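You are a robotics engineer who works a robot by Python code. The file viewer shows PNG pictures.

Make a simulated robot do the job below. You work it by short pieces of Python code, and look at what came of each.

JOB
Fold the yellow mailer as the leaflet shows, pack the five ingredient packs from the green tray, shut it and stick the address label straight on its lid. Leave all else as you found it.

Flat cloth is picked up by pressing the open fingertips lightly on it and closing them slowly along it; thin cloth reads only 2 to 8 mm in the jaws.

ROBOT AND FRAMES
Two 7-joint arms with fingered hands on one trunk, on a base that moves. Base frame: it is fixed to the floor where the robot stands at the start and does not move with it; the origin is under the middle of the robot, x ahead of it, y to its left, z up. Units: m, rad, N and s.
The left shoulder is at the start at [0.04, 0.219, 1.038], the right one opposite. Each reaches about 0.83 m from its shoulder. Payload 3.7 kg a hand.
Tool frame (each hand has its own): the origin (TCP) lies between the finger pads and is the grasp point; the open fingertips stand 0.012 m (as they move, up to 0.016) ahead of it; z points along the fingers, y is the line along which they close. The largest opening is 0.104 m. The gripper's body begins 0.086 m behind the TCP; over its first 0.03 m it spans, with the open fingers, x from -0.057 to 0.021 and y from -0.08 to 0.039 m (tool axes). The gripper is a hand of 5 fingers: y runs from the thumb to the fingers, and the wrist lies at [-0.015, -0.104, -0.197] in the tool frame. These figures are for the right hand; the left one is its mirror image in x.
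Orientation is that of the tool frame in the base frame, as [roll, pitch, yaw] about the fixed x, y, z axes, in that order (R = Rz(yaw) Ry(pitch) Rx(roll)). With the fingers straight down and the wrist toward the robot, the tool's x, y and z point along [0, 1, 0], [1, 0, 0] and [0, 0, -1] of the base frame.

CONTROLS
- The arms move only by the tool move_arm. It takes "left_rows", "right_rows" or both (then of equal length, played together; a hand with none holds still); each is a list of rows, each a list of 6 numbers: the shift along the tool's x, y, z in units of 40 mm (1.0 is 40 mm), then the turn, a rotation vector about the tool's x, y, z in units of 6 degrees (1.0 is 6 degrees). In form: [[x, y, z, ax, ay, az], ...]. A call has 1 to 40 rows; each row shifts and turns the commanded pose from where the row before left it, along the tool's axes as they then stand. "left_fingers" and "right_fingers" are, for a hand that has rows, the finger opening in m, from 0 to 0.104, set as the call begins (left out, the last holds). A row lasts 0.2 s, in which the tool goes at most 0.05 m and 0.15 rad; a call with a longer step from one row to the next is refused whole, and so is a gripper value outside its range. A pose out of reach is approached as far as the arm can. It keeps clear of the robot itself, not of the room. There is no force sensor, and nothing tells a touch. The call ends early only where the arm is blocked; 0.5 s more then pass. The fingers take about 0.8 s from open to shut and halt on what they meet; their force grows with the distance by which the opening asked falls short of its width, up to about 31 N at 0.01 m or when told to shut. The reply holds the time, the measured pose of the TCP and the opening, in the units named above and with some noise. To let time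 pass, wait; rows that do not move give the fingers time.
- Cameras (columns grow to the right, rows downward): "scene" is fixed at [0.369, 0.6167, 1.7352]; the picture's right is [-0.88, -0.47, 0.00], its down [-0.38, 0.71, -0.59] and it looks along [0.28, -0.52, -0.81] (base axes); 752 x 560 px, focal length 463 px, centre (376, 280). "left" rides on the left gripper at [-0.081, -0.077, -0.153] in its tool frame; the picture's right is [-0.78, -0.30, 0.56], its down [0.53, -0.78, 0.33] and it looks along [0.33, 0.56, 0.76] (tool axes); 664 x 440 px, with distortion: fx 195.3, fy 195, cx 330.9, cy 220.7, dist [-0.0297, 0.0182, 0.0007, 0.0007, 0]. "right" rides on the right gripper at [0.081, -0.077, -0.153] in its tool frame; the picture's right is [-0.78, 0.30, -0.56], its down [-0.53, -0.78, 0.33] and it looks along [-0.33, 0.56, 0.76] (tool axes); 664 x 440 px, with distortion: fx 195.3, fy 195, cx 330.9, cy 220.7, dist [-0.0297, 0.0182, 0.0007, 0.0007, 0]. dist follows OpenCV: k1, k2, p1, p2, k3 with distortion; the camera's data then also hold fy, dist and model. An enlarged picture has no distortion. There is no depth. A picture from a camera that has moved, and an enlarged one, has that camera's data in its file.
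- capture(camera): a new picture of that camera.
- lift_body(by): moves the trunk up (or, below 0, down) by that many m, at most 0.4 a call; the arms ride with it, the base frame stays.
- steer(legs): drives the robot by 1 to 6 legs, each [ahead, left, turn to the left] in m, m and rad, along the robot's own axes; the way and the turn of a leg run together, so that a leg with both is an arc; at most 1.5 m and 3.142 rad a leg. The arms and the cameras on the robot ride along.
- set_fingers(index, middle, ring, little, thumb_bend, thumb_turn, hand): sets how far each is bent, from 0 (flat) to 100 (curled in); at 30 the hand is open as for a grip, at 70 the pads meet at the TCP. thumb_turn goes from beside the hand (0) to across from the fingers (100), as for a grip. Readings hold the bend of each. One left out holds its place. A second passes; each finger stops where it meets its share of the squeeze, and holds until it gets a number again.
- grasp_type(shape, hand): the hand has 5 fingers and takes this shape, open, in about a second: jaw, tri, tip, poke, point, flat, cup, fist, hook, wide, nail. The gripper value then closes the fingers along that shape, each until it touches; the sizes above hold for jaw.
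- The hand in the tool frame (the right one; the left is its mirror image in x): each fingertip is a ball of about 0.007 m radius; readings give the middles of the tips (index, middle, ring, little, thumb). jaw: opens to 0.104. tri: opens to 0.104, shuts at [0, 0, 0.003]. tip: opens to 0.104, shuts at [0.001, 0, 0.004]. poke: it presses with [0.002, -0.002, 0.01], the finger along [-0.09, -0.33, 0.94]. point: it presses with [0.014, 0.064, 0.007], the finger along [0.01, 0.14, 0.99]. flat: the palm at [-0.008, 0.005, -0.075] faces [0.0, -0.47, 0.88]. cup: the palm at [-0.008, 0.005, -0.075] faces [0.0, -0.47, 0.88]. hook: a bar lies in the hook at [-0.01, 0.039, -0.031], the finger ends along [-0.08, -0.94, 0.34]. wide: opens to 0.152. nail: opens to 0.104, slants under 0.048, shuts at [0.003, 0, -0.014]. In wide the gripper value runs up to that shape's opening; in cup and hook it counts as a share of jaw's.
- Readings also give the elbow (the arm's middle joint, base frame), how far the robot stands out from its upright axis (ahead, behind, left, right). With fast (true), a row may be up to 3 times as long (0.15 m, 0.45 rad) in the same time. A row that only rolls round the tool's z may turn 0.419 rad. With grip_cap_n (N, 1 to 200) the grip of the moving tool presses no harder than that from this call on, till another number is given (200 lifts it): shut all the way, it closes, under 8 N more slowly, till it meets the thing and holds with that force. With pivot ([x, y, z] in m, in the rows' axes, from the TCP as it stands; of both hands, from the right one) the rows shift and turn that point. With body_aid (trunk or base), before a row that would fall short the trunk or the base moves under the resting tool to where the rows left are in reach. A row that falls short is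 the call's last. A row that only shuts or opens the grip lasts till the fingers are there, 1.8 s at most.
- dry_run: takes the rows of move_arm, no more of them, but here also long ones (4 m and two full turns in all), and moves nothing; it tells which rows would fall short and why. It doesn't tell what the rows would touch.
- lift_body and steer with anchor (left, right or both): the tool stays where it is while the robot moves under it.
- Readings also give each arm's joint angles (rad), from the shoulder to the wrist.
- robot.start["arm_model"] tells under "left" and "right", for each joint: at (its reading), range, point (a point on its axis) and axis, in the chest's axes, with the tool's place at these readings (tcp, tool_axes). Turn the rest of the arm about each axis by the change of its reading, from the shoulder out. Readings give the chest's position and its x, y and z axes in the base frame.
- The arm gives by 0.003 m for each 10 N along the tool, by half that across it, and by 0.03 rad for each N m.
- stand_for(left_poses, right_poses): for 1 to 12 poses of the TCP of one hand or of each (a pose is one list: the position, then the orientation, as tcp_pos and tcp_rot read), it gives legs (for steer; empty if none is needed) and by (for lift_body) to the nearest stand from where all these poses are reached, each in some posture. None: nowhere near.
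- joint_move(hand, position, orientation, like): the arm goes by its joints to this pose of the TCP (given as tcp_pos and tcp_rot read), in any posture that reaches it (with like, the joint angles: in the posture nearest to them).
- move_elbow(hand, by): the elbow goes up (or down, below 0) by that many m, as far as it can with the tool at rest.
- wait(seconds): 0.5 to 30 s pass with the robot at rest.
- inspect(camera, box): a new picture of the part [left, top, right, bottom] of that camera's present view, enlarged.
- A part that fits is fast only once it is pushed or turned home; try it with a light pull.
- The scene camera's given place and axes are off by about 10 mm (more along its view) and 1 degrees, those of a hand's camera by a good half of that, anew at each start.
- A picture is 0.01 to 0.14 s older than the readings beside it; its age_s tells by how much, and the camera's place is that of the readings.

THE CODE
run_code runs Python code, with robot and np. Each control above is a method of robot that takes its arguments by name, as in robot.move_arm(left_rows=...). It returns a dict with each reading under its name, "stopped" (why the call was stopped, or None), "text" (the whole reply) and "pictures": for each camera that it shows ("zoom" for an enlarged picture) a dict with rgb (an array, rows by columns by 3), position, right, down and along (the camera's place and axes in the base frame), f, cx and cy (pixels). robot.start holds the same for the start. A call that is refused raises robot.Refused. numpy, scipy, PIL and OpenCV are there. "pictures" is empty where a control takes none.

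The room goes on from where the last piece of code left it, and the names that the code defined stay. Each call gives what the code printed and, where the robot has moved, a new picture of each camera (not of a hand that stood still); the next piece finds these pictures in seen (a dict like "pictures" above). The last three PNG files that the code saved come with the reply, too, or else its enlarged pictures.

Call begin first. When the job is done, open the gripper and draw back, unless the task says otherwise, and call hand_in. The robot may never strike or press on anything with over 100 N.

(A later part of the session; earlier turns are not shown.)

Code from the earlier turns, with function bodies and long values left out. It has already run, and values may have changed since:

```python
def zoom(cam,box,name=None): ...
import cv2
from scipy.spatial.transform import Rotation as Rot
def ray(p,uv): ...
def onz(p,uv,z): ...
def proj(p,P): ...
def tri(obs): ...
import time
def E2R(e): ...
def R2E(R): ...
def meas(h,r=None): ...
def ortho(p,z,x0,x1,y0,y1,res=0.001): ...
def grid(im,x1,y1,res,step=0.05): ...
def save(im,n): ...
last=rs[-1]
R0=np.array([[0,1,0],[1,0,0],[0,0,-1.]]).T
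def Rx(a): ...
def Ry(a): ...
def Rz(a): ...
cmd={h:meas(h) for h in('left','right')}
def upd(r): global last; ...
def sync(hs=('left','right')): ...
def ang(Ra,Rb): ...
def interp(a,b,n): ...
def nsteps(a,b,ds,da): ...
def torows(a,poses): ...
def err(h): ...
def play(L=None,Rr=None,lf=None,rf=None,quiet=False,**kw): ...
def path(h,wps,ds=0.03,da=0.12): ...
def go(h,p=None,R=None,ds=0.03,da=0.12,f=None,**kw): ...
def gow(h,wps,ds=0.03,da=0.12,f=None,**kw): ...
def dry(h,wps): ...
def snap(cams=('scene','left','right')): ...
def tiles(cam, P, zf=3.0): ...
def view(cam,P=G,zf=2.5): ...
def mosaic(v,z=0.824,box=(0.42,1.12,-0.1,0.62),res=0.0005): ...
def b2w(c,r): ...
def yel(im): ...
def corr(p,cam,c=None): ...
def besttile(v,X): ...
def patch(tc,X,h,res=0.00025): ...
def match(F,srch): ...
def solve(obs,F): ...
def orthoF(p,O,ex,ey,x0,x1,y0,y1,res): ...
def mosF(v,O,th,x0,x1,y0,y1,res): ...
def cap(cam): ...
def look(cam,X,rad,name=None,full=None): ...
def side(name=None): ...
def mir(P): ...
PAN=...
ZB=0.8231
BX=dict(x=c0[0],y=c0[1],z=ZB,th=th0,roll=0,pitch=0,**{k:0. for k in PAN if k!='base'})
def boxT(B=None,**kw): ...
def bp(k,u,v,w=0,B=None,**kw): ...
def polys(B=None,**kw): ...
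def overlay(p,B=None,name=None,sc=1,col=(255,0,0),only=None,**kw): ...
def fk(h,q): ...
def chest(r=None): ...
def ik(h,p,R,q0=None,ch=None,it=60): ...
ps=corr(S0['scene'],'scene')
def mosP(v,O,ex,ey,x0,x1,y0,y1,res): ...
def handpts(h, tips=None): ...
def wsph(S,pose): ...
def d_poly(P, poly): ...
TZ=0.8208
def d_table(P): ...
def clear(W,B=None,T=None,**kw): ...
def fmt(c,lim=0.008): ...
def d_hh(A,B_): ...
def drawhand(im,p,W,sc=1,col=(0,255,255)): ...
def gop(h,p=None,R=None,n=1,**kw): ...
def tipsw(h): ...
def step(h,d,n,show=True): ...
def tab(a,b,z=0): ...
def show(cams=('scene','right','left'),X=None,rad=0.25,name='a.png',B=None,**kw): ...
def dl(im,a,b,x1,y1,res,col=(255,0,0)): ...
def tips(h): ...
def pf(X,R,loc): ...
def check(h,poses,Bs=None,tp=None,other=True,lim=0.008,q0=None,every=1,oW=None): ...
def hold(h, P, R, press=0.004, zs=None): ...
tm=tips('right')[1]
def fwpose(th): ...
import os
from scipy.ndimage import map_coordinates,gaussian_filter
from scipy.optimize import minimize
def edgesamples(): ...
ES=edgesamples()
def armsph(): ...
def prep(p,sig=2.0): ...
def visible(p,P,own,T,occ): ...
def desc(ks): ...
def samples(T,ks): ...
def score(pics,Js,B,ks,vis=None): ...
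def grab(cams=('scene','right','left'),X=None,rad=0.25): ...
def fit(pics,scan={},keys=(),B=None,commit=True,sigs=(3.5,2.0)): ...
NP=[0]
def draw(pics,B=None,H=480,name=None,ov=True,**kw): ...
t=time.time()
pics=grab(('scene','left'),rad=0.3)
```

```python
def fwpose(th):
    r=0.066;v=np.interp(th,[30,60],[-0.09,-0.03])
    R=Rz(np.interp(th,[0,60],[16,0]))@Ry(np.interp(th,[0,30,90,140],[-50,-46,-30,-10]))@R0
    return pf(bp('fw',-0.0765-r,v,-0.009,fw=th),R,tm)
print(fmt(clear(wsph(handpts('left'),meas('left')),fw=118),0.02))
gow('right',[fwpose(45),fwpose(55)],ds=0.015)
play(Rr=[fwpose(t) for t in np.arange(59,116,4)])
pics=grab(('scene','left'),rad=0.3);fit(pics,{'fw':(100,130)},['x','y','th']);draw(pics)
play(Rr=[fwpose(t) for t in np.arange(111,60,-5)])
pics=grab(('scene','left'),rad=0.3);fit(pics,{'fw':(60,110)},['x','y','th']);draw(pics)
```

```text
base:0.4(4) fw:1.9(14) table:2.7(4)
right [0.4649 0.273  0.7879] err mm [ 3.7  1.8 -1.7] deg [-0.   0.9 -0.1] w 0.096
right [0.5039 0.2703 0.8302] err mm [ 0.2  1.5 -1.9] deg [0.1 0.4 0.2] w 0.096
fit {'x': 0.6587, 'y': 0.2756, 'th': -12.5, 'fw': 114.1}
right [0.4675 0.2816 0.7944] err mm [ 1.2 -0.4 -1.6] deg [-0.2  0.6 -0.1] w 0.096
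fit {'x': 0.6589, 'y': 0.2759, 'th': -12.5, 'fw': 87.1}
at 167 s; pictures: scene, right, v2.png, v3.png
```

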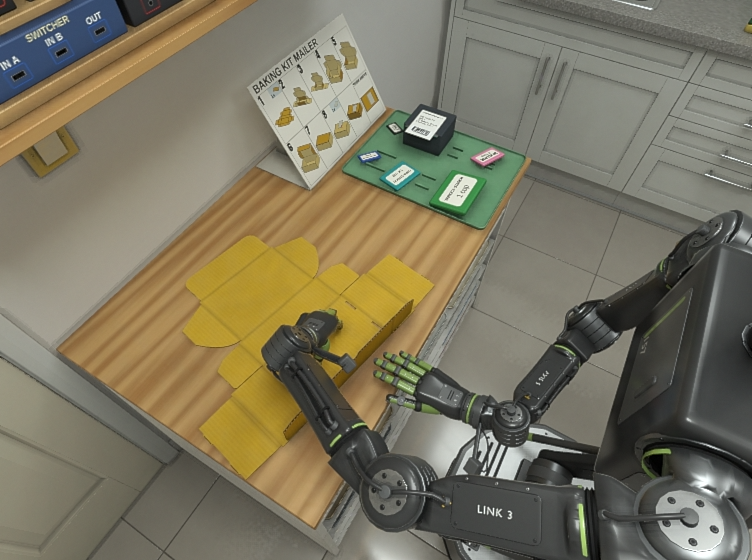

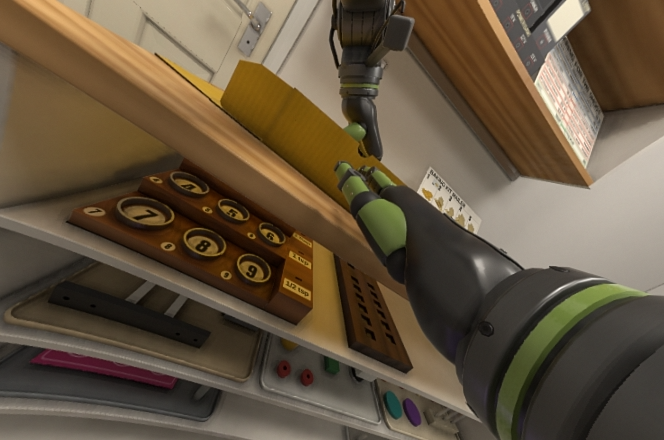

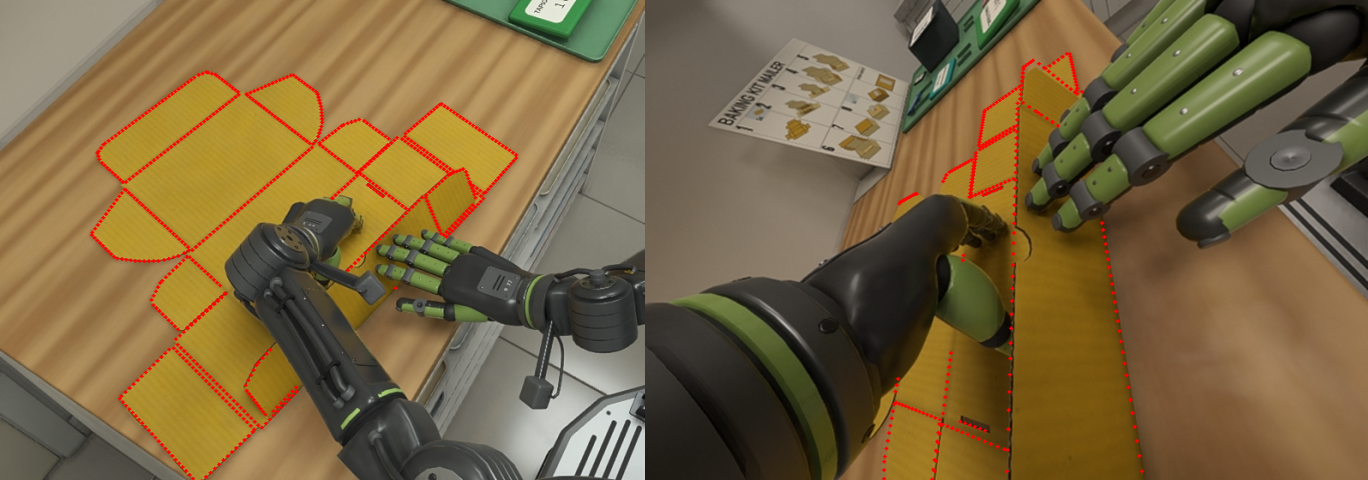

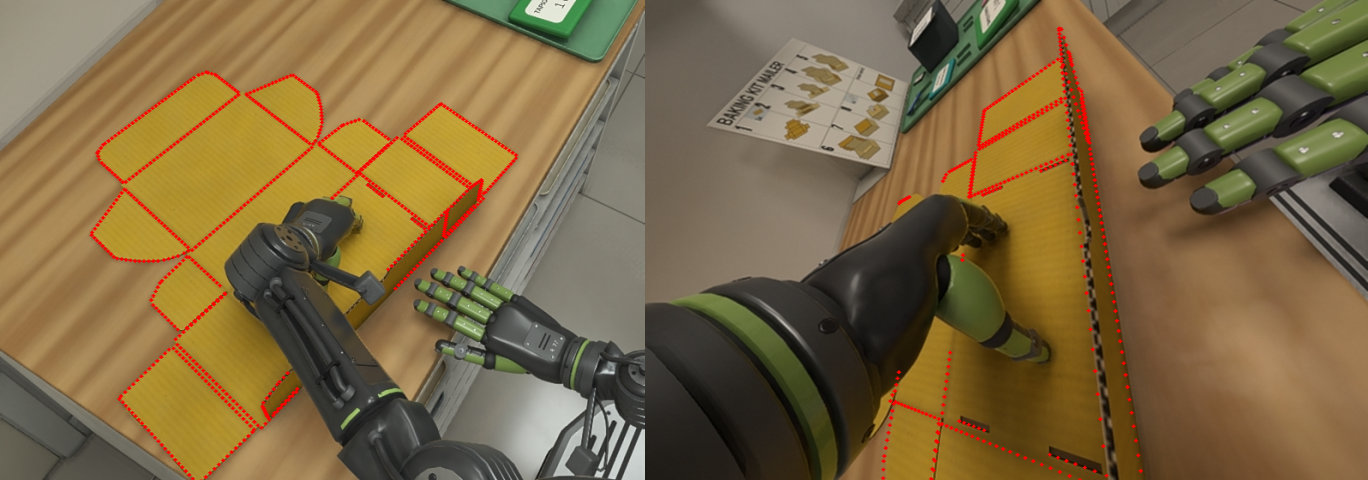

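```python
gow('right',[([0.42,0.15,0.82],Rz(20)@Ry(-35)@R0),([0.44,-0.05,0.90],Rz(40)@Ry(-25)@R0)])
go('left',cmd['left'][0]+[0,0,0.015],ds=0.01);sync('left')
go('left',cmd['left'][0]+[0,0,0.10])
RP=Rz(BX['th'])@R0
Pg=bp('fw',-0.0765-0.055,0.035,-0.001)
print(dry('left',[(Pg+[0,0,0.07],RP),(Pg,RP)]))
go('left',Pg+[0,0,0.07],RP,f=0.04)
pics=grab(rad=0.3);fit(pics,{'fw':(70,100)},['x','y','th','efl','efr']);draw(pics,H=400)
Pg=bp('fw',-0.0765-0.055,0.035,-0.001)
gop('left',Pg+[0,0,0.04],RP)
print(tips('left'))
```

```text
right [ 0.4411 -0.0499  0.9   ] err mm [1.1 0.1 0. ] deg [-0.2  0.3 -0.2] w 0.096
left [0.6573 0.2773 0.8432] err mm [ 2.   0.7 -0.1] deg [-0.  -0.2  0.1] w 0.0953
left [0.6559 0.2766 0.9438] err mm [-1.4 -0.7  0.6] deg [0. 0. 0.] w 0.0953
every row is in reach
left fingertips at the last pose, as now bent (base frame): [[0.645, 0.308, 0.876], [0.648, 0.325, 0.875], [0.653, 0.341, 0.878], [0.653, 0.357, 0.898], [0.53, 0.339, 0.878]]
left [0.5883 0.326  0.9493] err mm [ 0.2 -1.4  1.3] deg [0.1 0.3 0.1] w 0.0387
fit {'x': 0.6593, 'y': 0.2761, 'th': -12.5, 'efl': 0.9, 'efr': 2.2, 'fw': 85.1}
left [0.5846 0.3276 0.9185] err mm [-2.  -0.4  0.7] deg [ 0.   0.1 -0. ] w 0.0387
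[[-0.0063  0.0262  0.0038]
 [ 0.0106  0.0274  0.0042]
 [ 0.0284  0.0292  0.0013]
 [ 0.0427  0.0296 -0.0115]
 [ 0.     -0.0281  0.0033]]
at 179 s; pictures: scene, right, left, v4.png
```

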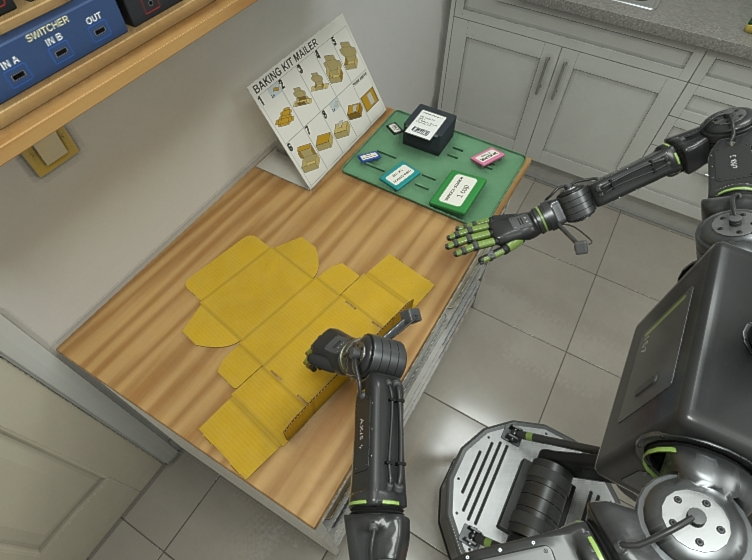

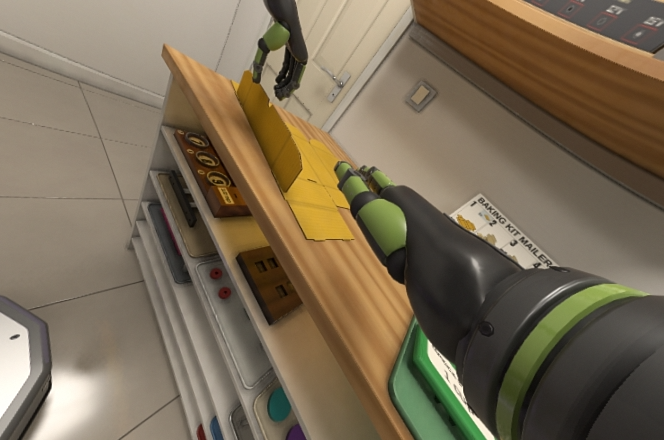

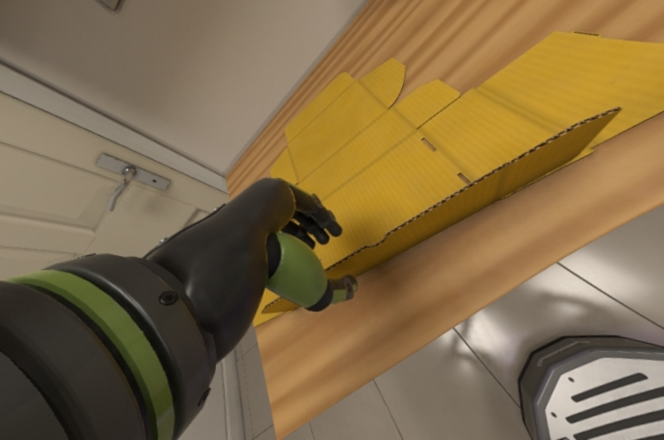

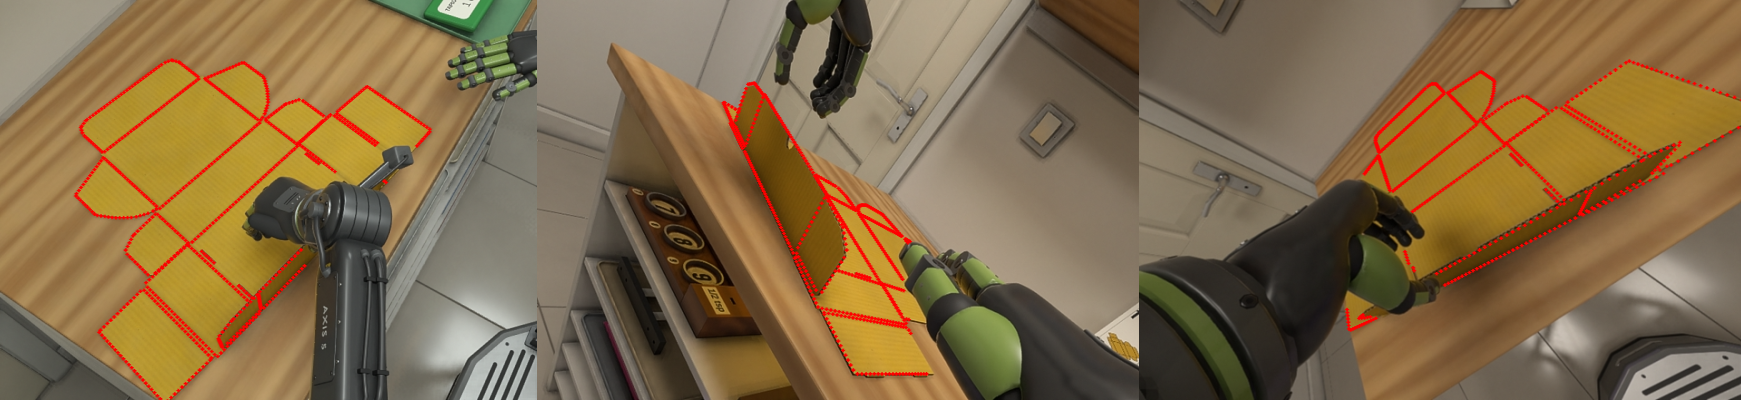

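```python
Pg=bp('fw',-0.0765-0.052,-0.003,-0.001)
go('left',Pg+[0,0,0.04]);gop('left',Pg,RP,ds=0.015)
go('left',f=0.0,grip_cap_n=20)
print(tips('left'))
def carry(h,x,y,th,lift=0.004,ds=0.01,da=0.04,down=True):
    # slide the box, held by hand h, to a new place
    p,R=cmd[h];c=np.array([BX['x'],BX['y'],0]);loc=Rz(-BX['th'])@(p-c);Rl=Rz(-BX['th'])@R
    n=int(max(np.hypot(x-BX['x'],y-BX['y'])/ds,abs(np.radians(th-BX['th']))/da,3))+1;ps=[(p+[0,0,lift],R)]
    for t in np.linspace(0,1,n+1)[1:]:
        a=BX['th']+(th-BX['th'])*t;ps.append((c+(np.array([x,y,0])-c)*t+Rz(a)@loc+[0,0,lift],Rz(a)@Rl))
    if down: ps.append((ps[-1][0]-[0,0,lift],ps[-1][1]))
    ok=play(L=ps) if h=='left' else play(Rr=ps)
    BX.update(x=x,y=y,th=th);return ok
carry('left',0.625,0.27,-33)
pics=grab(rad=0.3);fit(pics,{'th':(-38,-25)},['x','y','fw']);draw(pics,H=400)
```

```text
left [0.5797 0.293  0.9151] err mm [1.1 2.2 0.3] deg [ 0.1  0.1 -0. ] w 0.0387
left [0.5773 0.2911 0.8757] err mm [-1.3  0.3  0.9] deg [ 0.   0.1 -0. ] w 0.0387
left [0.5778 0.291  0.8755] err mm [-0.8  0.2  0.7] deg [ 0.   0.1 -0.1] w 0.0
[[-0.0092  0.0018  0.0041]
 [ 0.0116  0.0029  0.0026]
 [ 0.0277  0.0021  0.0009]
 [ 0.0432  0.0025 -0.0115]
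 [-0.0013 -0.0105  0.0033]]
left [0.5517 0.3138 0.8758] err mm [-2.9  1.7  1. ] deg [ 0.  -0.1  0.1] w 0.0
fit {'x': 0.6286, 'y': 0.2937, 'fw': 52.3, 'th': -17.2}
at 186 s; pictures: scene, left, v5.png
```

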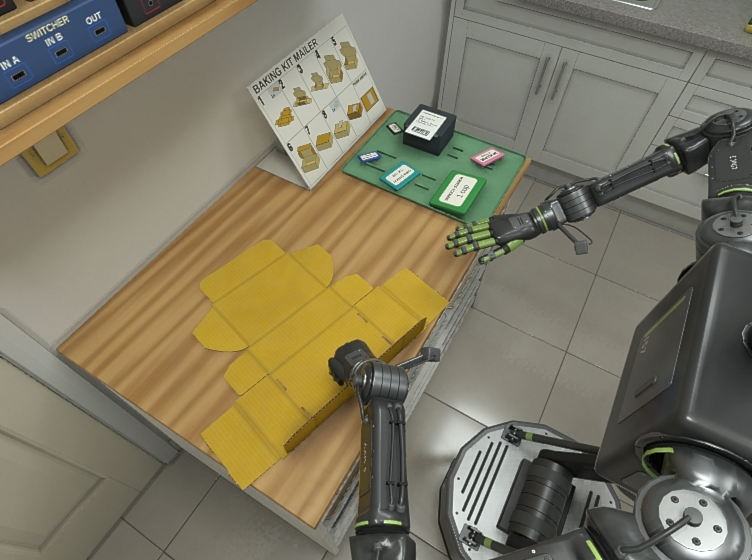

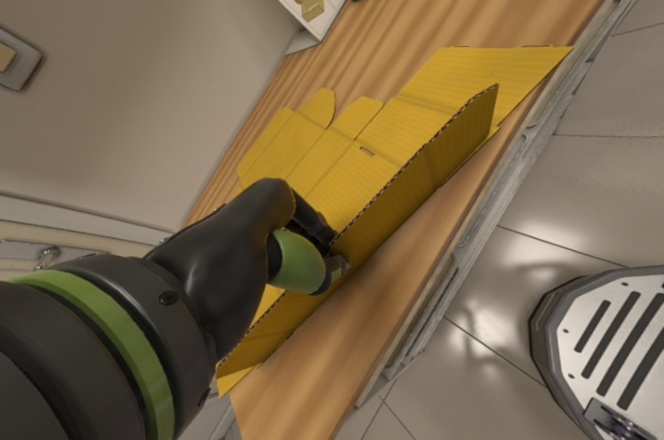

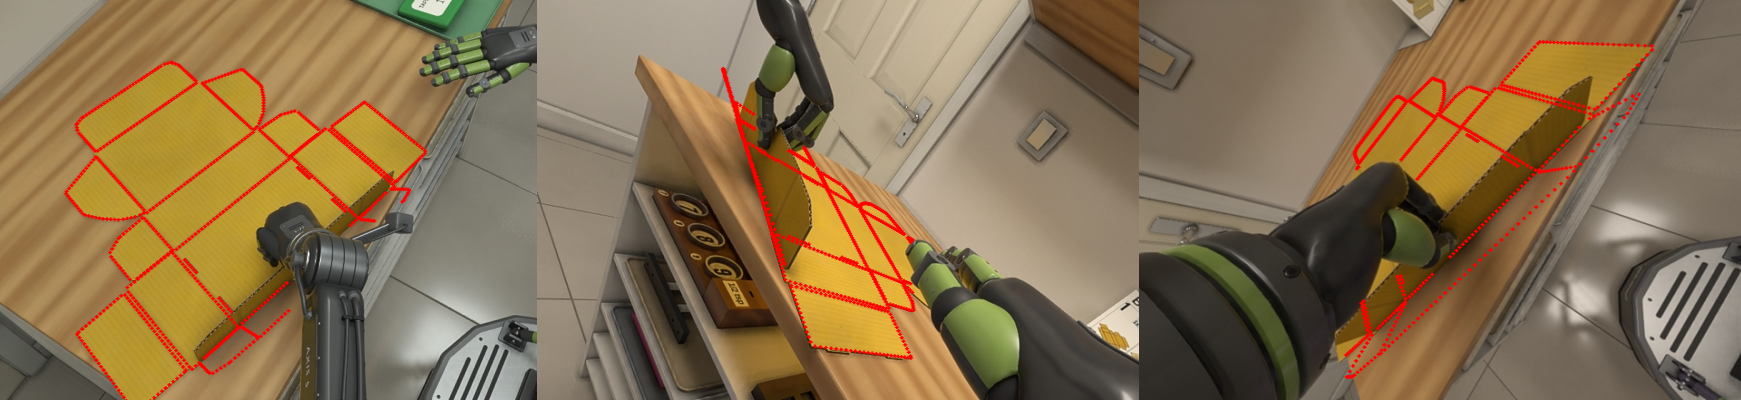

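```python
BX['fw']=87
go('left',None,Rz(-17)@R0,da=0.05)
for z in(0.05,0.15,0.25): print(z,onz(ps,(439,500),z),onz(ps,(475,431),z))
print(last['robot x, y, heading'])
r=upd(robot.steer(legs=[[0.08,0,0]],anchor='left'));print(r['robot x, y, heading'],err('left'),r['left_joint angles']);sync('right')
pics=grab(rad=0.3);fit(pics,{'fw':(75,100)},['x','y','th']);draw(pics,H=400)
```

```text
left [0.5536 0.3146 0.8783] err mm [-1.   2.5  3.5] deg [-0.  -0.1 -0.1] w 0.0
0.05 [0.3015 0.2732 0.05  ] [0.2819 0.0024 0.05  ]
0.15 [0.3045 0.2937 0.15  ] [0.2861 0.039  0.15  ]
0.25 [0.3075 0.3143 0.25  ] [0.2903 0.0757 0.25  ]
[0.0532, 0.2025, -0.027]
[0.1362, 0.1951, -0.028] (array([-0.002 ,  0.0009,  0.0014]), array([ 0.0648,  0.0155, -0.4062])) [1.08, 0.885, -1.445, 2.232, 0.585, -1.258, 1.157]
fit {'x': 0.6276, 'y': 0.2967, 'th': -15.9, 'fw': 85.2}
at 191 s; pictures: scene, right, left, v6.png
```

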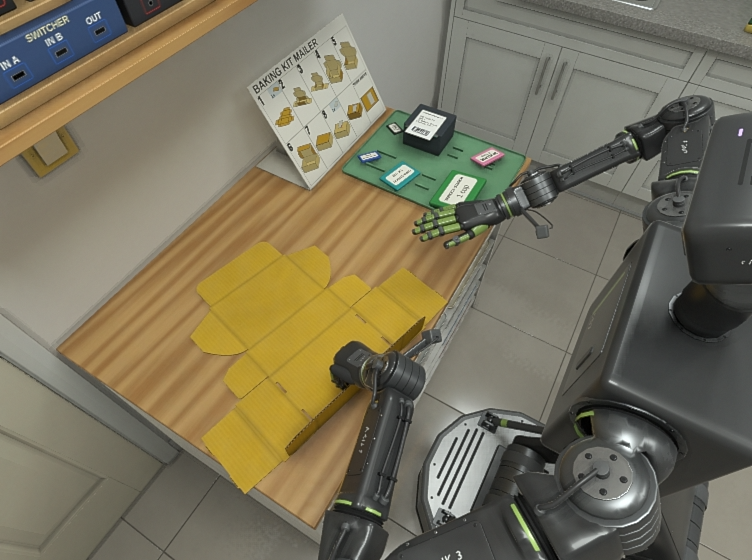

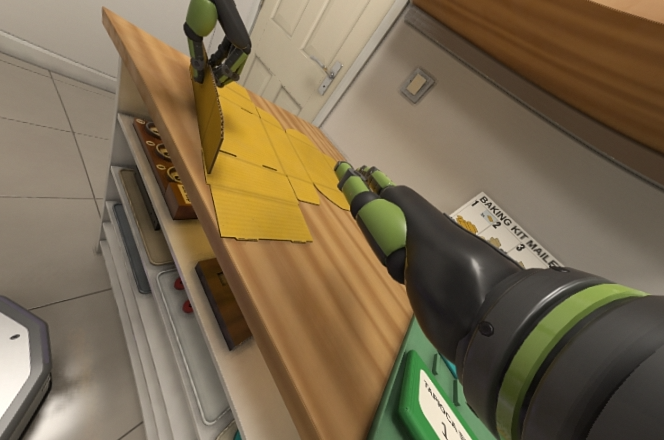

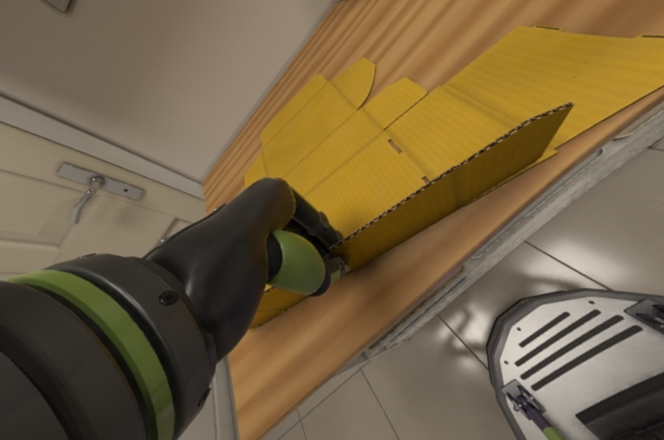

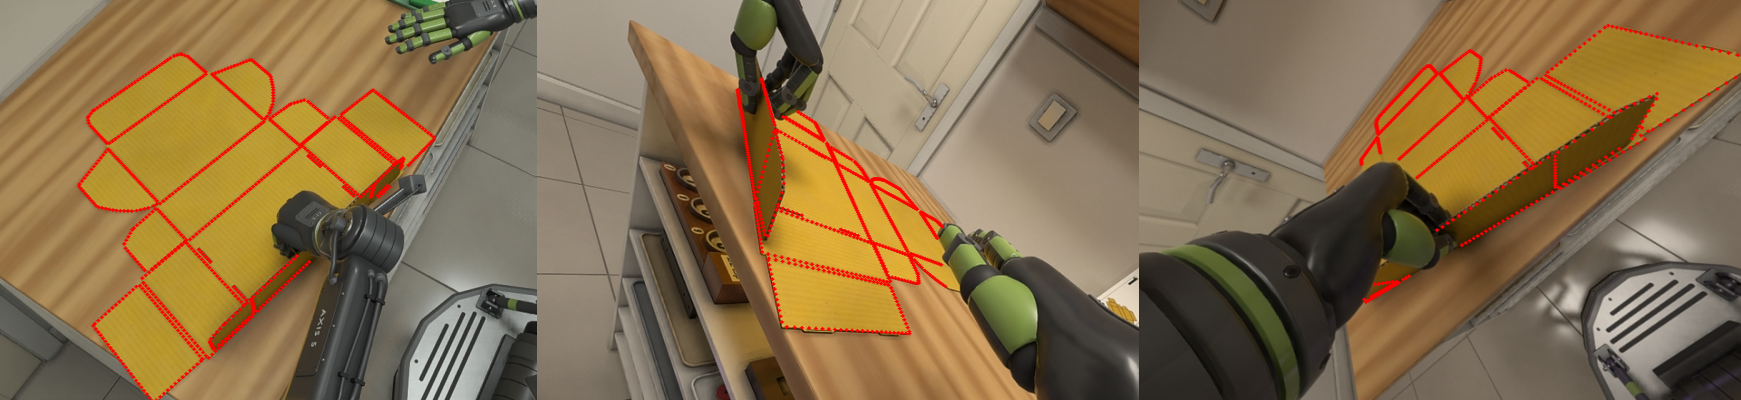

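```python
Bflat=dict(BX);pL0=cmd['left']
go('left',cmd['left'][0]+[0.005,0,0.08],ds=0.012)
pics=grab(rad=0.3)
B=dict(BX);B.update(z=ZB+0.065,pitch=12,bw=6,lid=2)
B=fit(pics,{'z':(0.86,0.905),'pitch':(5,20),'bw':(0,20)},['x','y','th','roll','fw','lid'],B=B,commit=False)
B=fit(pics,{'sl':(-15,5),'sr':(-15,5),'fw':(70,100)},['x','y','z','th','roll','pitch','bw','lid'],B=B,commit=False);draw(pics,B,H=400)
```

```text
left [0.5577 0.3134 0.9567] err mm [-1.9  1.3  1.9] deg [ 0.   0.1 -0.5] w 0.0
fit {'x': 0.6279, 'y': 0.3012, 'th': -13.0, 'roll': 0.4, 'fw': 81.3, 'lid': 2.6, 'z': 0.8878, 'pitch': 9.9, 'bw': -1.5}
fit {'x': 0.628, 'y': 0.3012, 'z': 0.8877, 'th': -13.0, 'roll': 0.4, 'pitch': 9.9, 'bw': -1.4, 'lid': 2.6, 'sl': -0.0, 'sr': -0.0, 'fw': 81.1}
at 193 s; pictures: scene, left, v7.png
```

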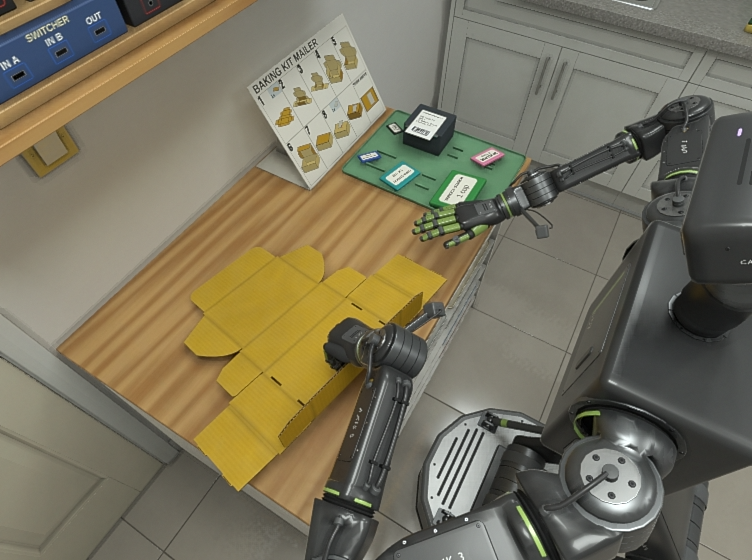

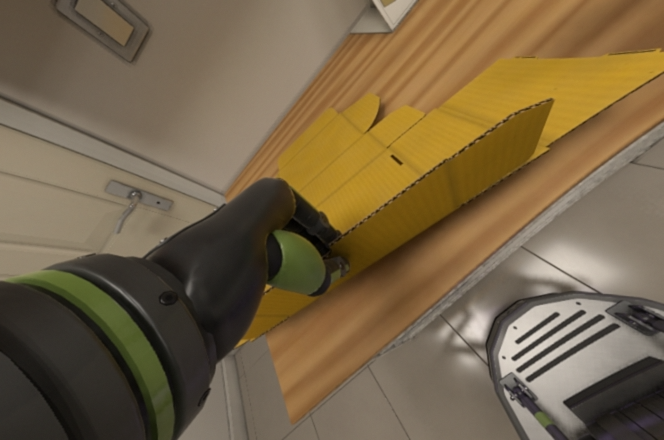

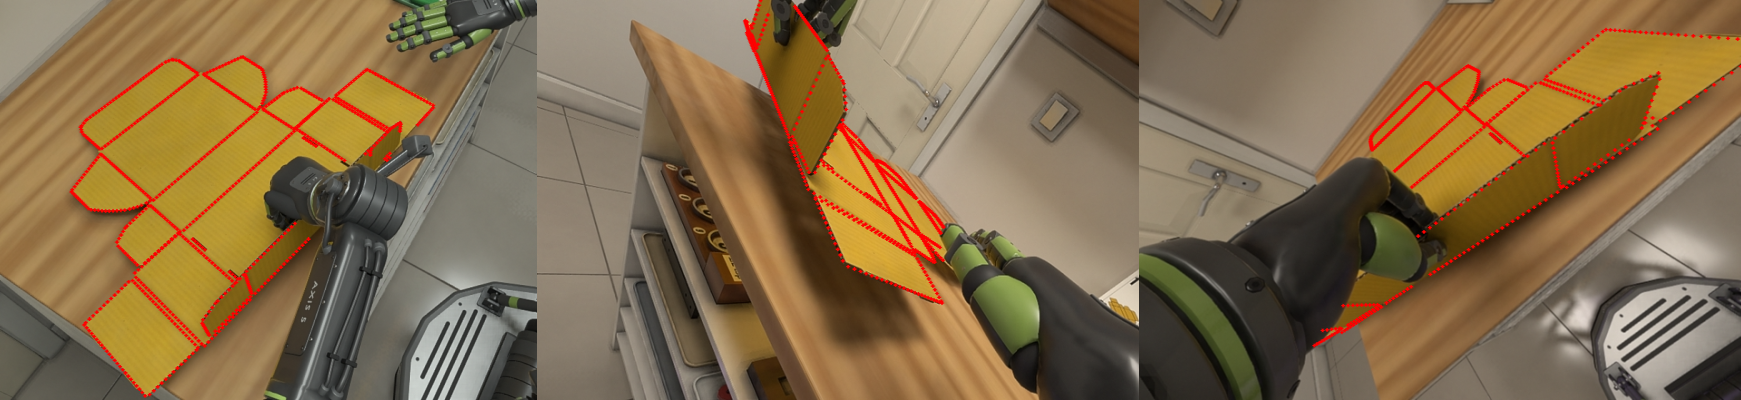

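```python
Blift=dict(B);Blift.update(bw=0,lid=0.5,pitch=9.7)
def d_box(P,lo,hi):
    d=np.maximum(np.array(lo)-P,P-np.array(hi));return np.linalg.norm(np.maximum(d,0),axis=1)+np.minimum(d.max(1),0)
STAT=[([0.47,-0.56,0],[0.94,-0.205,0.86]),([0.75,-0.53,0],[0.88,-0.38,0.90]),([0.95,-0.56,0],[1.2,-0.10,1.1]),([0.93,-0.6,1.35],[1.3,0.57,1.6])]
def shoulder(h):
    cp,cR=chest();return cp+cR@np.array([0.0385,0.219 if h=='left' else -0.219,0])
def pcost(h,S,po,T,Wo,touch,mar=0.006,tmar=0.004,free=(),det=False):
    W=wsph(S,po);tag=W[:,4];c={}
    tch=np.isin(tag,touch[1]) if touch else np.zeros(len(W),bool)
    big=np.where(tag>=21,0.008,0)
    for k in PAN:
        if k in free: continue
        R,t=T[k];d=d_poly((W[:,:3]-t)@R,PAN[k][3])-W[:,3]
        m=np.where(tch,-0.0003,mar+big) if touch and k in touch[0] else mar+big
        c[k]=(np.maximum(m-d,0)**2).sum()*1e6
    c['table']=(np.maximum(tmar+big-(d_table(W[:,:3])-W[:,3]),0)**2).sum()*2e6
    c['stat']=sum((np.maximum(0.015-(d_box(W[:,:3],*b)-W[:,3]),0)**2).sum() for b in STAT)*1e6
    if Wo is not None:
        d=np.linalg.norm(W[::2,None,:3]-Wo[None,::2,:3],axis=2)-W[::2,None,3]-Wo[None,::2,3];c['hh']=(np.maximum(0.02-d.min(1),0)**2).sum()*3e5
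    wr=po[0]+po[1]@[0.015 if h=='left' else -0.015,-0.104,-0.197];v=wr-shoulder(h);L=np.linalg.norm(v)
    c['reach']=(max(L-0.56,0)*500)**2+(max(0.29-L,0)*500)**2
    a=np.degrees(np.arccos(v@(po[1]@[0,0.603,0.7975])/L));c['wrist']=(max(a-95,0)/2)**2
    q=chest()[1].T@(wr-chest()[0]);c['trunk']=(max(0.09-d_box(q[None],[-0.12,-0.14,-0.5],[0.12,0.14,0.3])[0],0)*500)**2
    return {k:round(v,1) for k,v in c.items() if v>0.5} if det else sum(c.values())
def opt(h,X,loc,Rp,Bk,touch,Rprev=None,S=None,Wo=None,wp=1.0,ws=3.0,starts=0,slide=None,**kw):
    S=handpts(h) if S is None else S;T=boxT(Bk);X=np.array(X,float);sl=np.zeros((0,3)) if slide is None else np.array(slide,float)
    def mk(x,Rb): return pf(X+(x[3:]@sl if len(sl) else 0),Rot.from_rotvec(x[:3]*0.1).as_matrix()@Rb,loc)
    def f(x,Rb):
        po=mk(x,Rb);return pcost(h,S,po,T,Wo,touch,**kw)+wp*(ang(po[1],Rp)/0.2)**2+(ws*(ang(po[1],Rprev)/0.2)**2 if Rprev is not None else 0)+(x[3:]**2).sum()
    best=None;rng=np.random.default_rng(0)
    for Rb in [Rprev if Rprev is not None else Rp]+[Rot.from_rotvec(rng.normal(size=3)*0.45).as_matrix()@Rp for i in range(starts)]:
        r=minimize(f,np.zeros(3+len(sl)),args=(Rb,),method='L-BFGS-B',options=dict(eps=0.01,maxiter=15,ftol=1e-3))
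        if best is None or r.fun<best[0]: best=(r.fun,mk(r.x,Rb))
    return best[1],pcost(h,S,best[1],T,Wo,touch,det=True,**kw)
def ypr(R): return Rot.from_matrix(R@R0.T).as_euler('ZYX',degrees=True).round(0)
FD=np.array([0,0.72,0.69]);FD/=np.linalg.norm(FD)
def flatR(yaw,dip,roll=0):
    # flat hand: fingers toward yaw, dipping by dip, rolled about the fingers (0: palm down; +: clockwise seen from the wrist)
    return Rz(yaw)@Ry(dip)@Rx(roll)@Ry(-44)@R0
Bk={**Bflat,'x':Blift['x'],'y':Blift['y'],'th':Blift['th']}
S=handpts('right');t=time.time()
for bwa,r in[(12,0.115),(16,0.115),(16,0.14)]:
    Bq={**Bk,'bw':bwa,'lid':2};X=bp('lid',0.0765+r,-0.08,-0.009,B=Bq)
    po,c_=opt('right',X,tm,flatR(65,10),Bq,(['lid','bw','dr'],[0,1,2,10,11,12]),S=S,mar=0.002);print(bwa,r,X,ypr(po[1]),c_,fmt(clear(wsph(S,po),Bq)),'|',fmt(clear(wsph(S,po),Blift)))
print(time.time()-t)
```

```text
12 0.115 [0.796  0.1804 0.8394] [30.  2. 27.] {'lid': np.float64(67.1), 'dr': np.float64(191.5)} lid:-6.0(11) dr:-6.3(13) table:5.3(3) | bw:6.3(10) lid:-8.6(11) dr:-7.8(12) table:5.3(3)
16 0.115 [0.7946 0.1807 0.8474] [30.  3. 28.] {'lid': np.float64(64.7), 'dr': np.float64(188.5)} lid:-6.2(11) dr:-6.1(13) | lid:-6.5(11) dr:-8.8(13)
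16 0.14 [0.8178 0.1753 0.8551] [33.  3. 17.] {'lid': np.float64(88.1), 'dr': np.float64(172.0)} lid:-6.8(11) dr:-7.8(12) | lid:-3.6(1) dr:0.5(3)
0.806983232498169
at 193 s; pictures: none, as the robot has not moved
```

```python
def d_poly_s(P,poly,side):
    d=d_poly(P,poly);w=(P[:,2]+0.001)*side
    lat=np.sqrt(np.maximum((d+0.001)**2-w*w,0))
    return np.where(w<0,np.minimum(d,w-0.001+lat*3),d)
def pcost(h,S,po,T,Wo,touch,mar=0.006,tmar=0.004,free=(),det=False,outer=(),inner=()):
    W=wsph(S,po);tag=W[:,4];c={}
    tch=np.isin(tag,touch[1]) if touch else np.zeros(len(W),bool)
    big=np.where(tag>=21,0.008,0)
    for k in PAN:
        if k in free: continue
        R,t=T[k];Q=(W[:,:3]-t)@R
        d=(d_poly_s(Q,PAN[k][3],-1) if k in outer else d_poly_s(Q,PAN[k][3],1) if k in inner else d_poly(Q,PAN[k][3]))-W[:,3]
        m=np.where(tch,-0.0003,mar+big) if touch and k in touch[0] else mar+big
        c[k]=(np.maximum(m-d,0)**2).sum()*1e6
    c['table']=(np.maximum(tmar+big-(d_table(W[:,:3])-W[:,3]),0)**2).sum()*2e6
    c['stat']=sum((np.maximum(0.015-(d_box(W[:,:3],*b)-W[:,3]),0)**2).sum() for b in STAT)*1e6
    if Wo is not None:
        d=np.linalg.norm(W[::2,None,:3]-Wo[None,::2,:3],axis=2)-W[::2,None,3]-Wo[None,::2,3];c['hh']=(np.maximum(0.02-d.min(1),0)**2).sum()*3e5
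    wr=po[0]+po[1]@[0.015 if h=='left' else -0.015,-0.104,-0.197];v=wr-shoulder(h);L=np.linalg.norm(v)
    c['reach']=(max(L-0.56,0)*500)**2+(max(0.29-L,0)*500)**2
    a=np.degrees(np.arccos(v@(po[1]@[0,0.603,0.7975])/L));c['wrist']=(max(a-95,0)/2)**2
    q=chest()[1].T@(wr-chest()[0]);c['trunk']=(max(0.09-d_box(q[None],[-0.12,-0.14,-0.5],[0.12,0.14,0.3])[0],0)*500)**2
    return {k:round(float(v),1) for k,v in c.items() if v>0.5} if det else sum(c.values())
def fpr(R): return Rot.from_matrix(R@(Ry(-44)@R0).T).as_euler('ZYX',degrees=True).round(0)
Rprev=None;q=None
for bwa in [25,35,45,60,75,90,105,118]:
    Bq={**Bk,'bw':bwa,'lid':6};X=bp('lid',0.0765+0.135,-0.075,-0.009,B=Bq)
    po,c_=opt('right',X,tm,flatR(77,0,-min(bwa,70)),Bq,(['lid','bw','dr'],[0,1,2,10,11,12]),Rprev=Rprev,S=S,mar=0.002,outer=['lid','dr','ebr','bw']);Rprev=po[1]
    q,n,m,el=ik('right',*po,q,it=150);print(bwa,X,fpr(po[1]),c_,fmt(clear(wsph(S,po),Bq)),round(n,4),round(m,2),q.round(1))
```

```text
25 [0.8068 0.183  0.8774] [ 71.   5. -19.] {'ebr': 33.7, 'lid': 229.8, 'dr': 1650.0, 'table': 496.2, 'reach': 1519.9} bw:2.2(4) ebr:-3.0(4) lid:-8.3(10) dr:-9.5(11) table:-3.8(22) 0.0261 0.0 [ 1.1  0.1 -1.5  0.  -0.1  1.2  0.8]
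35 [0.7958 0.1855 0.8982] [ 78.   8. -39.] {'lid': 29.5, 'dr': 620.9, 'table': 128.5, 'reach': 1831.4} lid:-4.2(10) dr:-9.2(10) table:4.0(22) 0.0322 0.0 [ 1.1  0.1 -1.4  0.  -0.3  1.2  0.5]
45 [0.7814 0.1889 0.9167] [ 78.   7. -53.] {'lid': 4.9, 'dr': 269.7, 'table': 21.7, 'reach': 1055.3} lid:-2.1(10) dr:-6.5(10) 0.0164 0.0 [ 1.2  0.1 -1.2  0.  -0.4  1.2  0.3]
60 [0.7546 0.195  0.9389] [ 76.   4. -71.] {'dr': 74.8, 'reach': 213.2} lid:-0.5(10) dr:-4.1(10) 0.0359 0.0 [ 1.2 -0.1 -1.1  0.  -0.4  1.5 -0.1]
75 [0.723  0.2023 0.9533] [ 80.   9. -85.] {'dr': 0.6} lid:0.4(1) dr:-0.9(10) 0.0943 0.0 [ 1.3 -0.1 -1.1  0.  -0.5  1.6 -0.3]
90 [0.6889 0.2102 0.9587] [ 84.   8. -84.] {} lid:-0.3(10) dr:-0.4(10) 0.1571 0.0 [ 1.3 -0.  -1.1  0.  -0.5  1.7 -0.3]
105 [0.6546 0.2181 0.955 ] [ 89.  10. -92.] {'lid': 0.8} lid:-1.2(0) dr:1.5(10) 0.1486 0.0 [ 1.3 -0.1 -1.2  0.  -0.5  1.8 -0.5]
118 [0.6265 0.2245 0.9444] [ 93.  16. -99.] {'lid': 1.2} lid:-1.4(0) dr:3.3(10) 0.1594 0.0 [ 1.3 -0.1 -1.2  0.  -0.6  1.8 -0.6]
at 193 s; pictures: none, as the robot has not moved
```

```python
_ik=ik
def ik(h,p,R,q0=None,ch=None,it=80):
    r=_ik(h,p,R,q0,ch,it)
    if r[1]>0.002:
        for q in([1.15,0.6,-1.4,1.5,1.1,-0.8,0.2],[0.6,0.5,-1.0,1.4,0,0.5,0.5],[1.0,0.5,-1.2,1.4,2.2,-1.0,-1.2]):
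            r2=_ik(h,p,R,q,ch,120)
            if r2[1]<r[1]-0.001: r=r2
            if r[1]<0.002: break
    return r
def drive(x,y,hd,anchor=None):
    X,Y,H=last['robot x, y, heading'];hd=np.radians(hd)
    d=Rz(-np.degrees(H))@np.array([x-X,y-Y,0]);dh=hd-H
    legs=[]
    if np.hypot(d[0],d[1])>0.003: legs.append([float(d[0]),float(d[1]),0.0])
    if abs(dh)>0.01: legs.append([0.0,0.0,float(dh)])
    r=upd(robot.steer(legs=legs,**({'anchor':anchor} if anchor else {})))
    print('robot',r['robot x, y, heading'])
    for h in('left','right'):
        if anchor in(h,'both'): print(h,err(h))
        else: sync(h)
go('right',[0.58,-0.1,1.02],flatR(45,25))
drive(0.185,0.04,22,'left')
print(shoulder('left'),shoulder('right'),last['left_joint angles'])
pics=grab(rad=0.3)
Blift=fit(pics,{'th':(-20,-8)},['x','y','z','roll','pitch','fw'],B=Blift,commit=False);draw(pics,Blift,H=400)
```

```text
right [ 0.5828 -0.102   1.0196] err mm [ 2.8 -2.  -0.4] deg [-0.  -0.1 -0. ] w 0.096
robot [0.1797, 0.0428, 0.37]
left (array([ 0.0013, -0.0009,  0.0029]), array([ 0.0648,  0.0152, -0.9219]))
[0.1405 0.2616 1.1922] [ 0.2997 -0.1464  1.1919] [1.248, 0.883, -1.316, 2.096, 1.07, -1.11, 0.555]
fit {'x': 0.632, 'y': 0.3046, 'z': 0.8852, 'roll': 0.9, 'pitch': 9.9, 'fw': 84.1, 'th': -7.6}
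at 202 s; pictures: scene, right, left, v8.png
```

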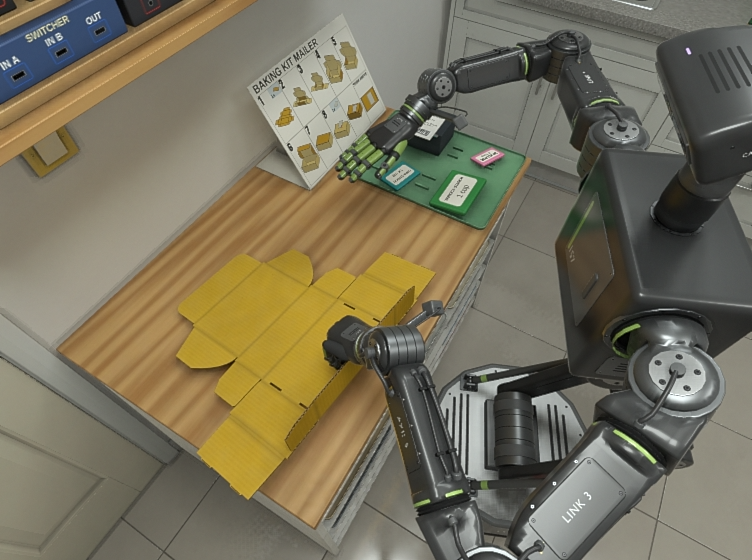

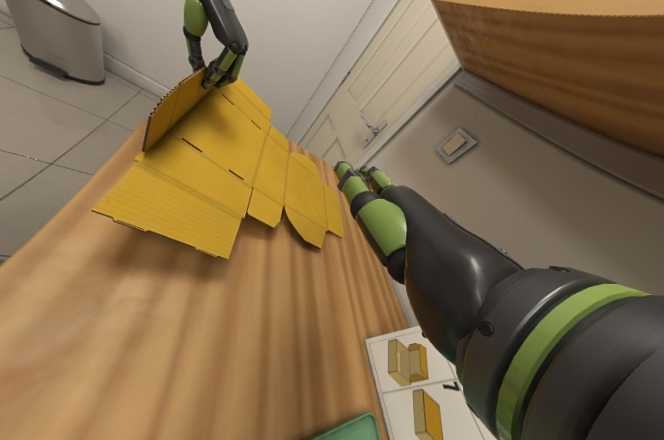

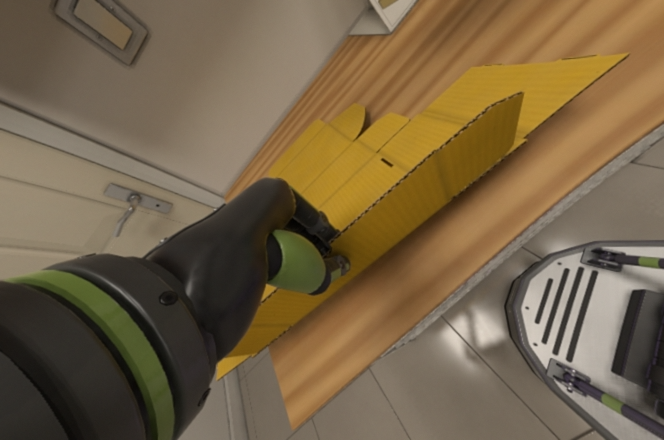

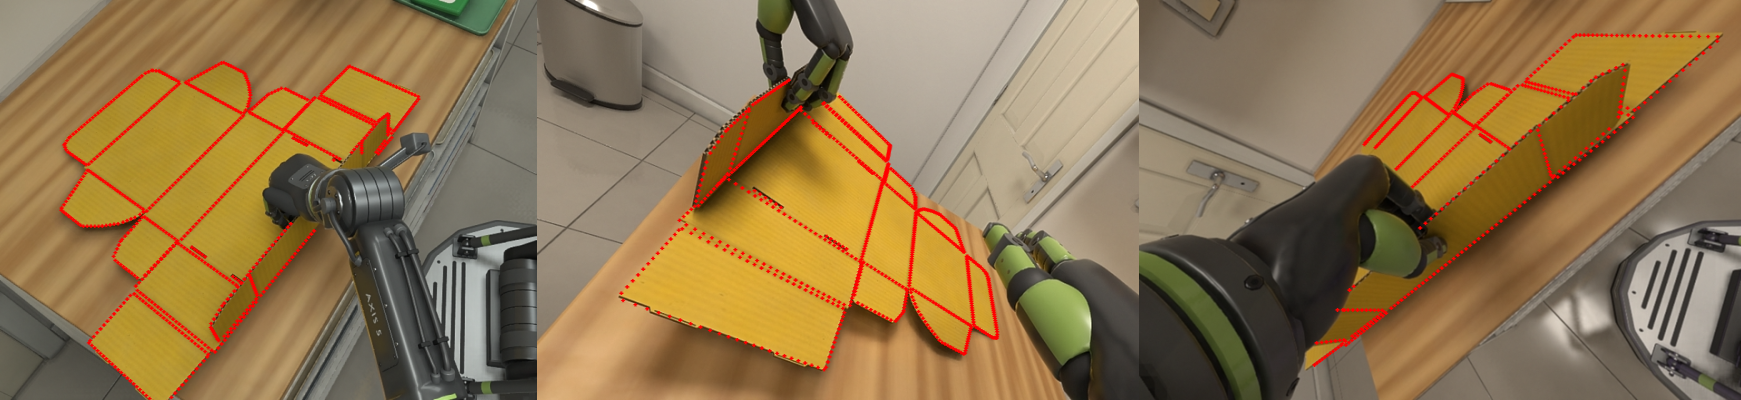

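```python
go('left',cmd['left'][0]+[0.005,0.01,0],Rz(-42)@R0,da=0.04)
upd(robot.wait(seconds=1))
pics=grab(rad=0.3)
def fitlift(B,rng=20):
    # scan the heading about the pinch point
    best=None;Js=[prep(p,4) for p in pics];g=meas('left')[0]
    for th in np.arange(B['th']-rng,B['th']+rng,1.0):
        Bq={**B,'th':th};d=g-bp('fw',-0.1285,PV,0,B=Bq);Bq['x']+=d[0];Bq['y']+=d[1]
        s=score(pics,Js,Bq,desc(['x']))[0]
        if best is None or s>best[0]: best=(s,Bq)
    return fit(pics,{},['x','y','z','th','roll','pitch','fw'],B=best[1],commit=False)
T=boxT(Blift)['fw'];PV=-0.003
Blift=fitlift({**Blift,'th':-20});draw(pics,Blift,H=400)
```

```text
left [0.5674 0.32   0.9575] err mm [ 2.8 -2.1  2.7] deg [-0.1  0.1 -0.8] w 0.0
fit {'x': 0.6298, 'y': 0.2866, 'z': 0.8866, 'th': -30.8, 'roll': 0.9, 'pitch': 10.2, 'fw': 83.9}
at 206 s; pictures: scene, left, v9.png
```

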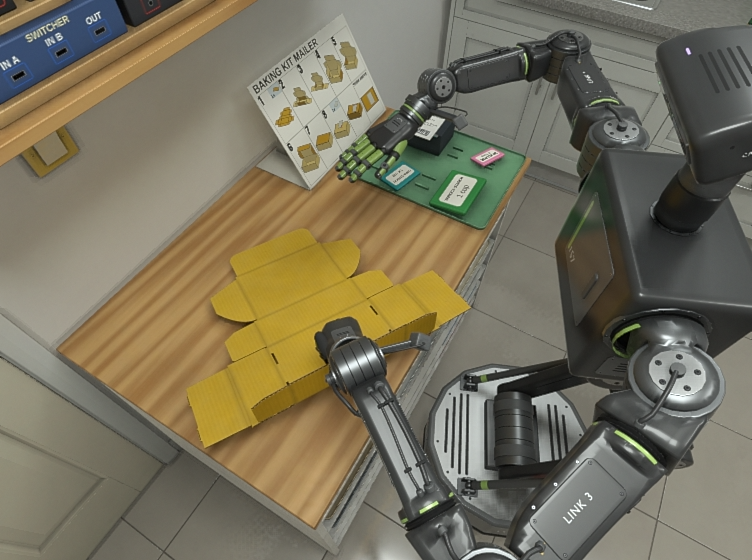

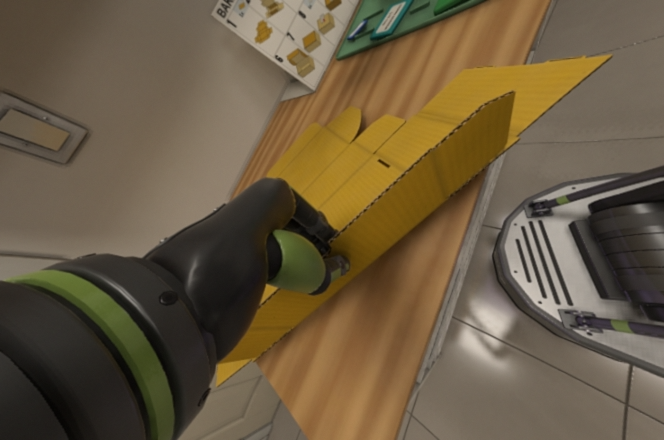

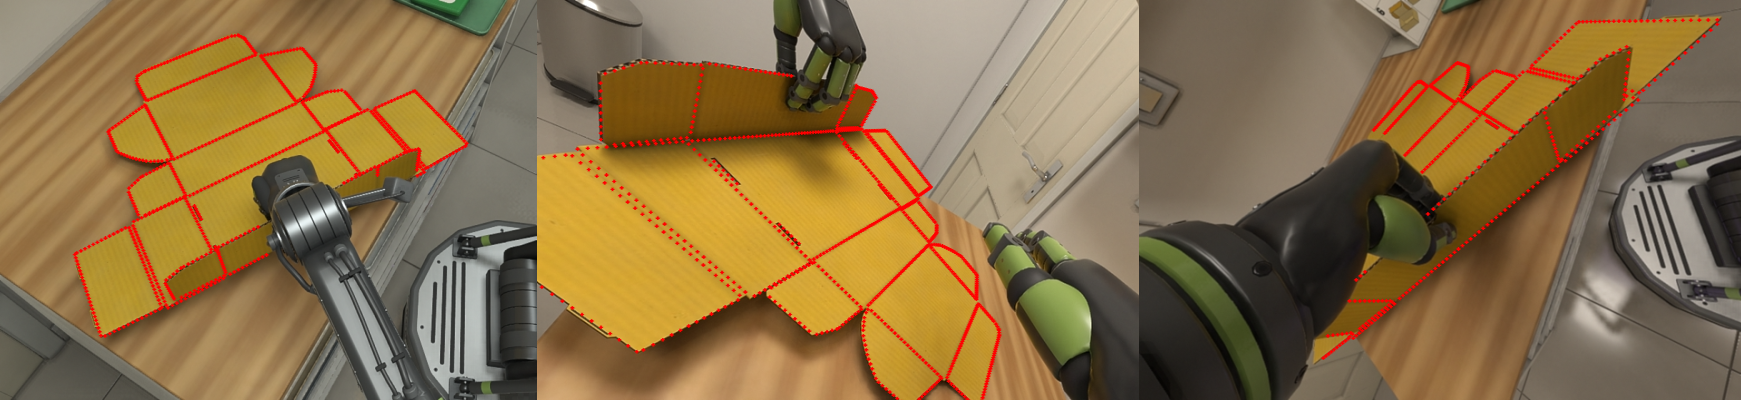

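```python
p,R=cmd['left'];ex=Rz(Blift['th'])[:,0];ey=Rz(Blift['th'])[:,1]
go('left',p+ex*0.02+[0,0,0.05],Rot.from_rotvec(np.radians(5)*ey).as_matrix()@R,ds=0.012)
pics=grab(rad=0.3)
B=dict(Blift);B.update(z=Blift['z']+0.042,pitch=16.5,x=B['x']+0.012*ex[0],y=B['y']+0.012*ex[1])
Blift=fit(pics,{'th':(-36,-26)},['x','y','z','roll','pitch','fw'],B=B,commit=False);draw(pics,Blift,H=400)
S=handpts('right');yw=Blift['th']+90
def under(v,u=0.215,hz=0.013,dip=10,roll=8):
    X=bp('lid',u,v,0,B=Blift);X[2]=TZ+hz;return pf(X,flatR(yw,dip,roll),tm)
for v in(-0.22,-0.18,-0.14,-0.10,-0.07):
    po=under(v);print(v,fmt(clear(wsph(S,po),Blift),0.02),pcost('right',S,po,boxT(Blift),None,None,det=True),ik('right',*po)[1:3])
```

```text
left [0.5824 0.3095 1.0058] err mm [ 0.6 -2.4  1. ] deg [ 0.2 -0.1 -0.8] w 0.0
fit {'x': 0.637, 'y': 0.2788, 'z': 0.928, 'roll': 0.3, 'pitch': 16.6, 'fw': 83.0, 'th': -33.9}
-0.22 table:-17.0(21) {'table': 9878.8, 'stat': 12524.0} (np.float64(0.0001613974984082747), np.float64(0.6664055187040063))
-0.18 table:-17.0(21) {'table': 9878.8, 'stat': 6476.1} (np.float64(1.9153967136922296e-05), np.float64(0.7466078202034145))
-0.14 dr:15.6(12) table:-17.0(21) {'table': 9878.8, 'stat': 1554.5} (np.float64(1.3399935446986275e-05), np.float64(0.7924287112654982))
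-0.1 lid:19.9(2) dr:11.5(11) table:-17.0(21) {'table': 9878.8, 'stat': 10.9} (np.float64(1.2579668602514136e-05), np.float64(0.8553795603778722))
-0.07 lid:15.7(10) dr:7.0(20) table:-17.0(21) {'table': 9878.8} (np.float64(1.4673122154809375e-05), np.float64(0.8860964448341133))
at 208 s; pictures: scene, left, v10.png
```

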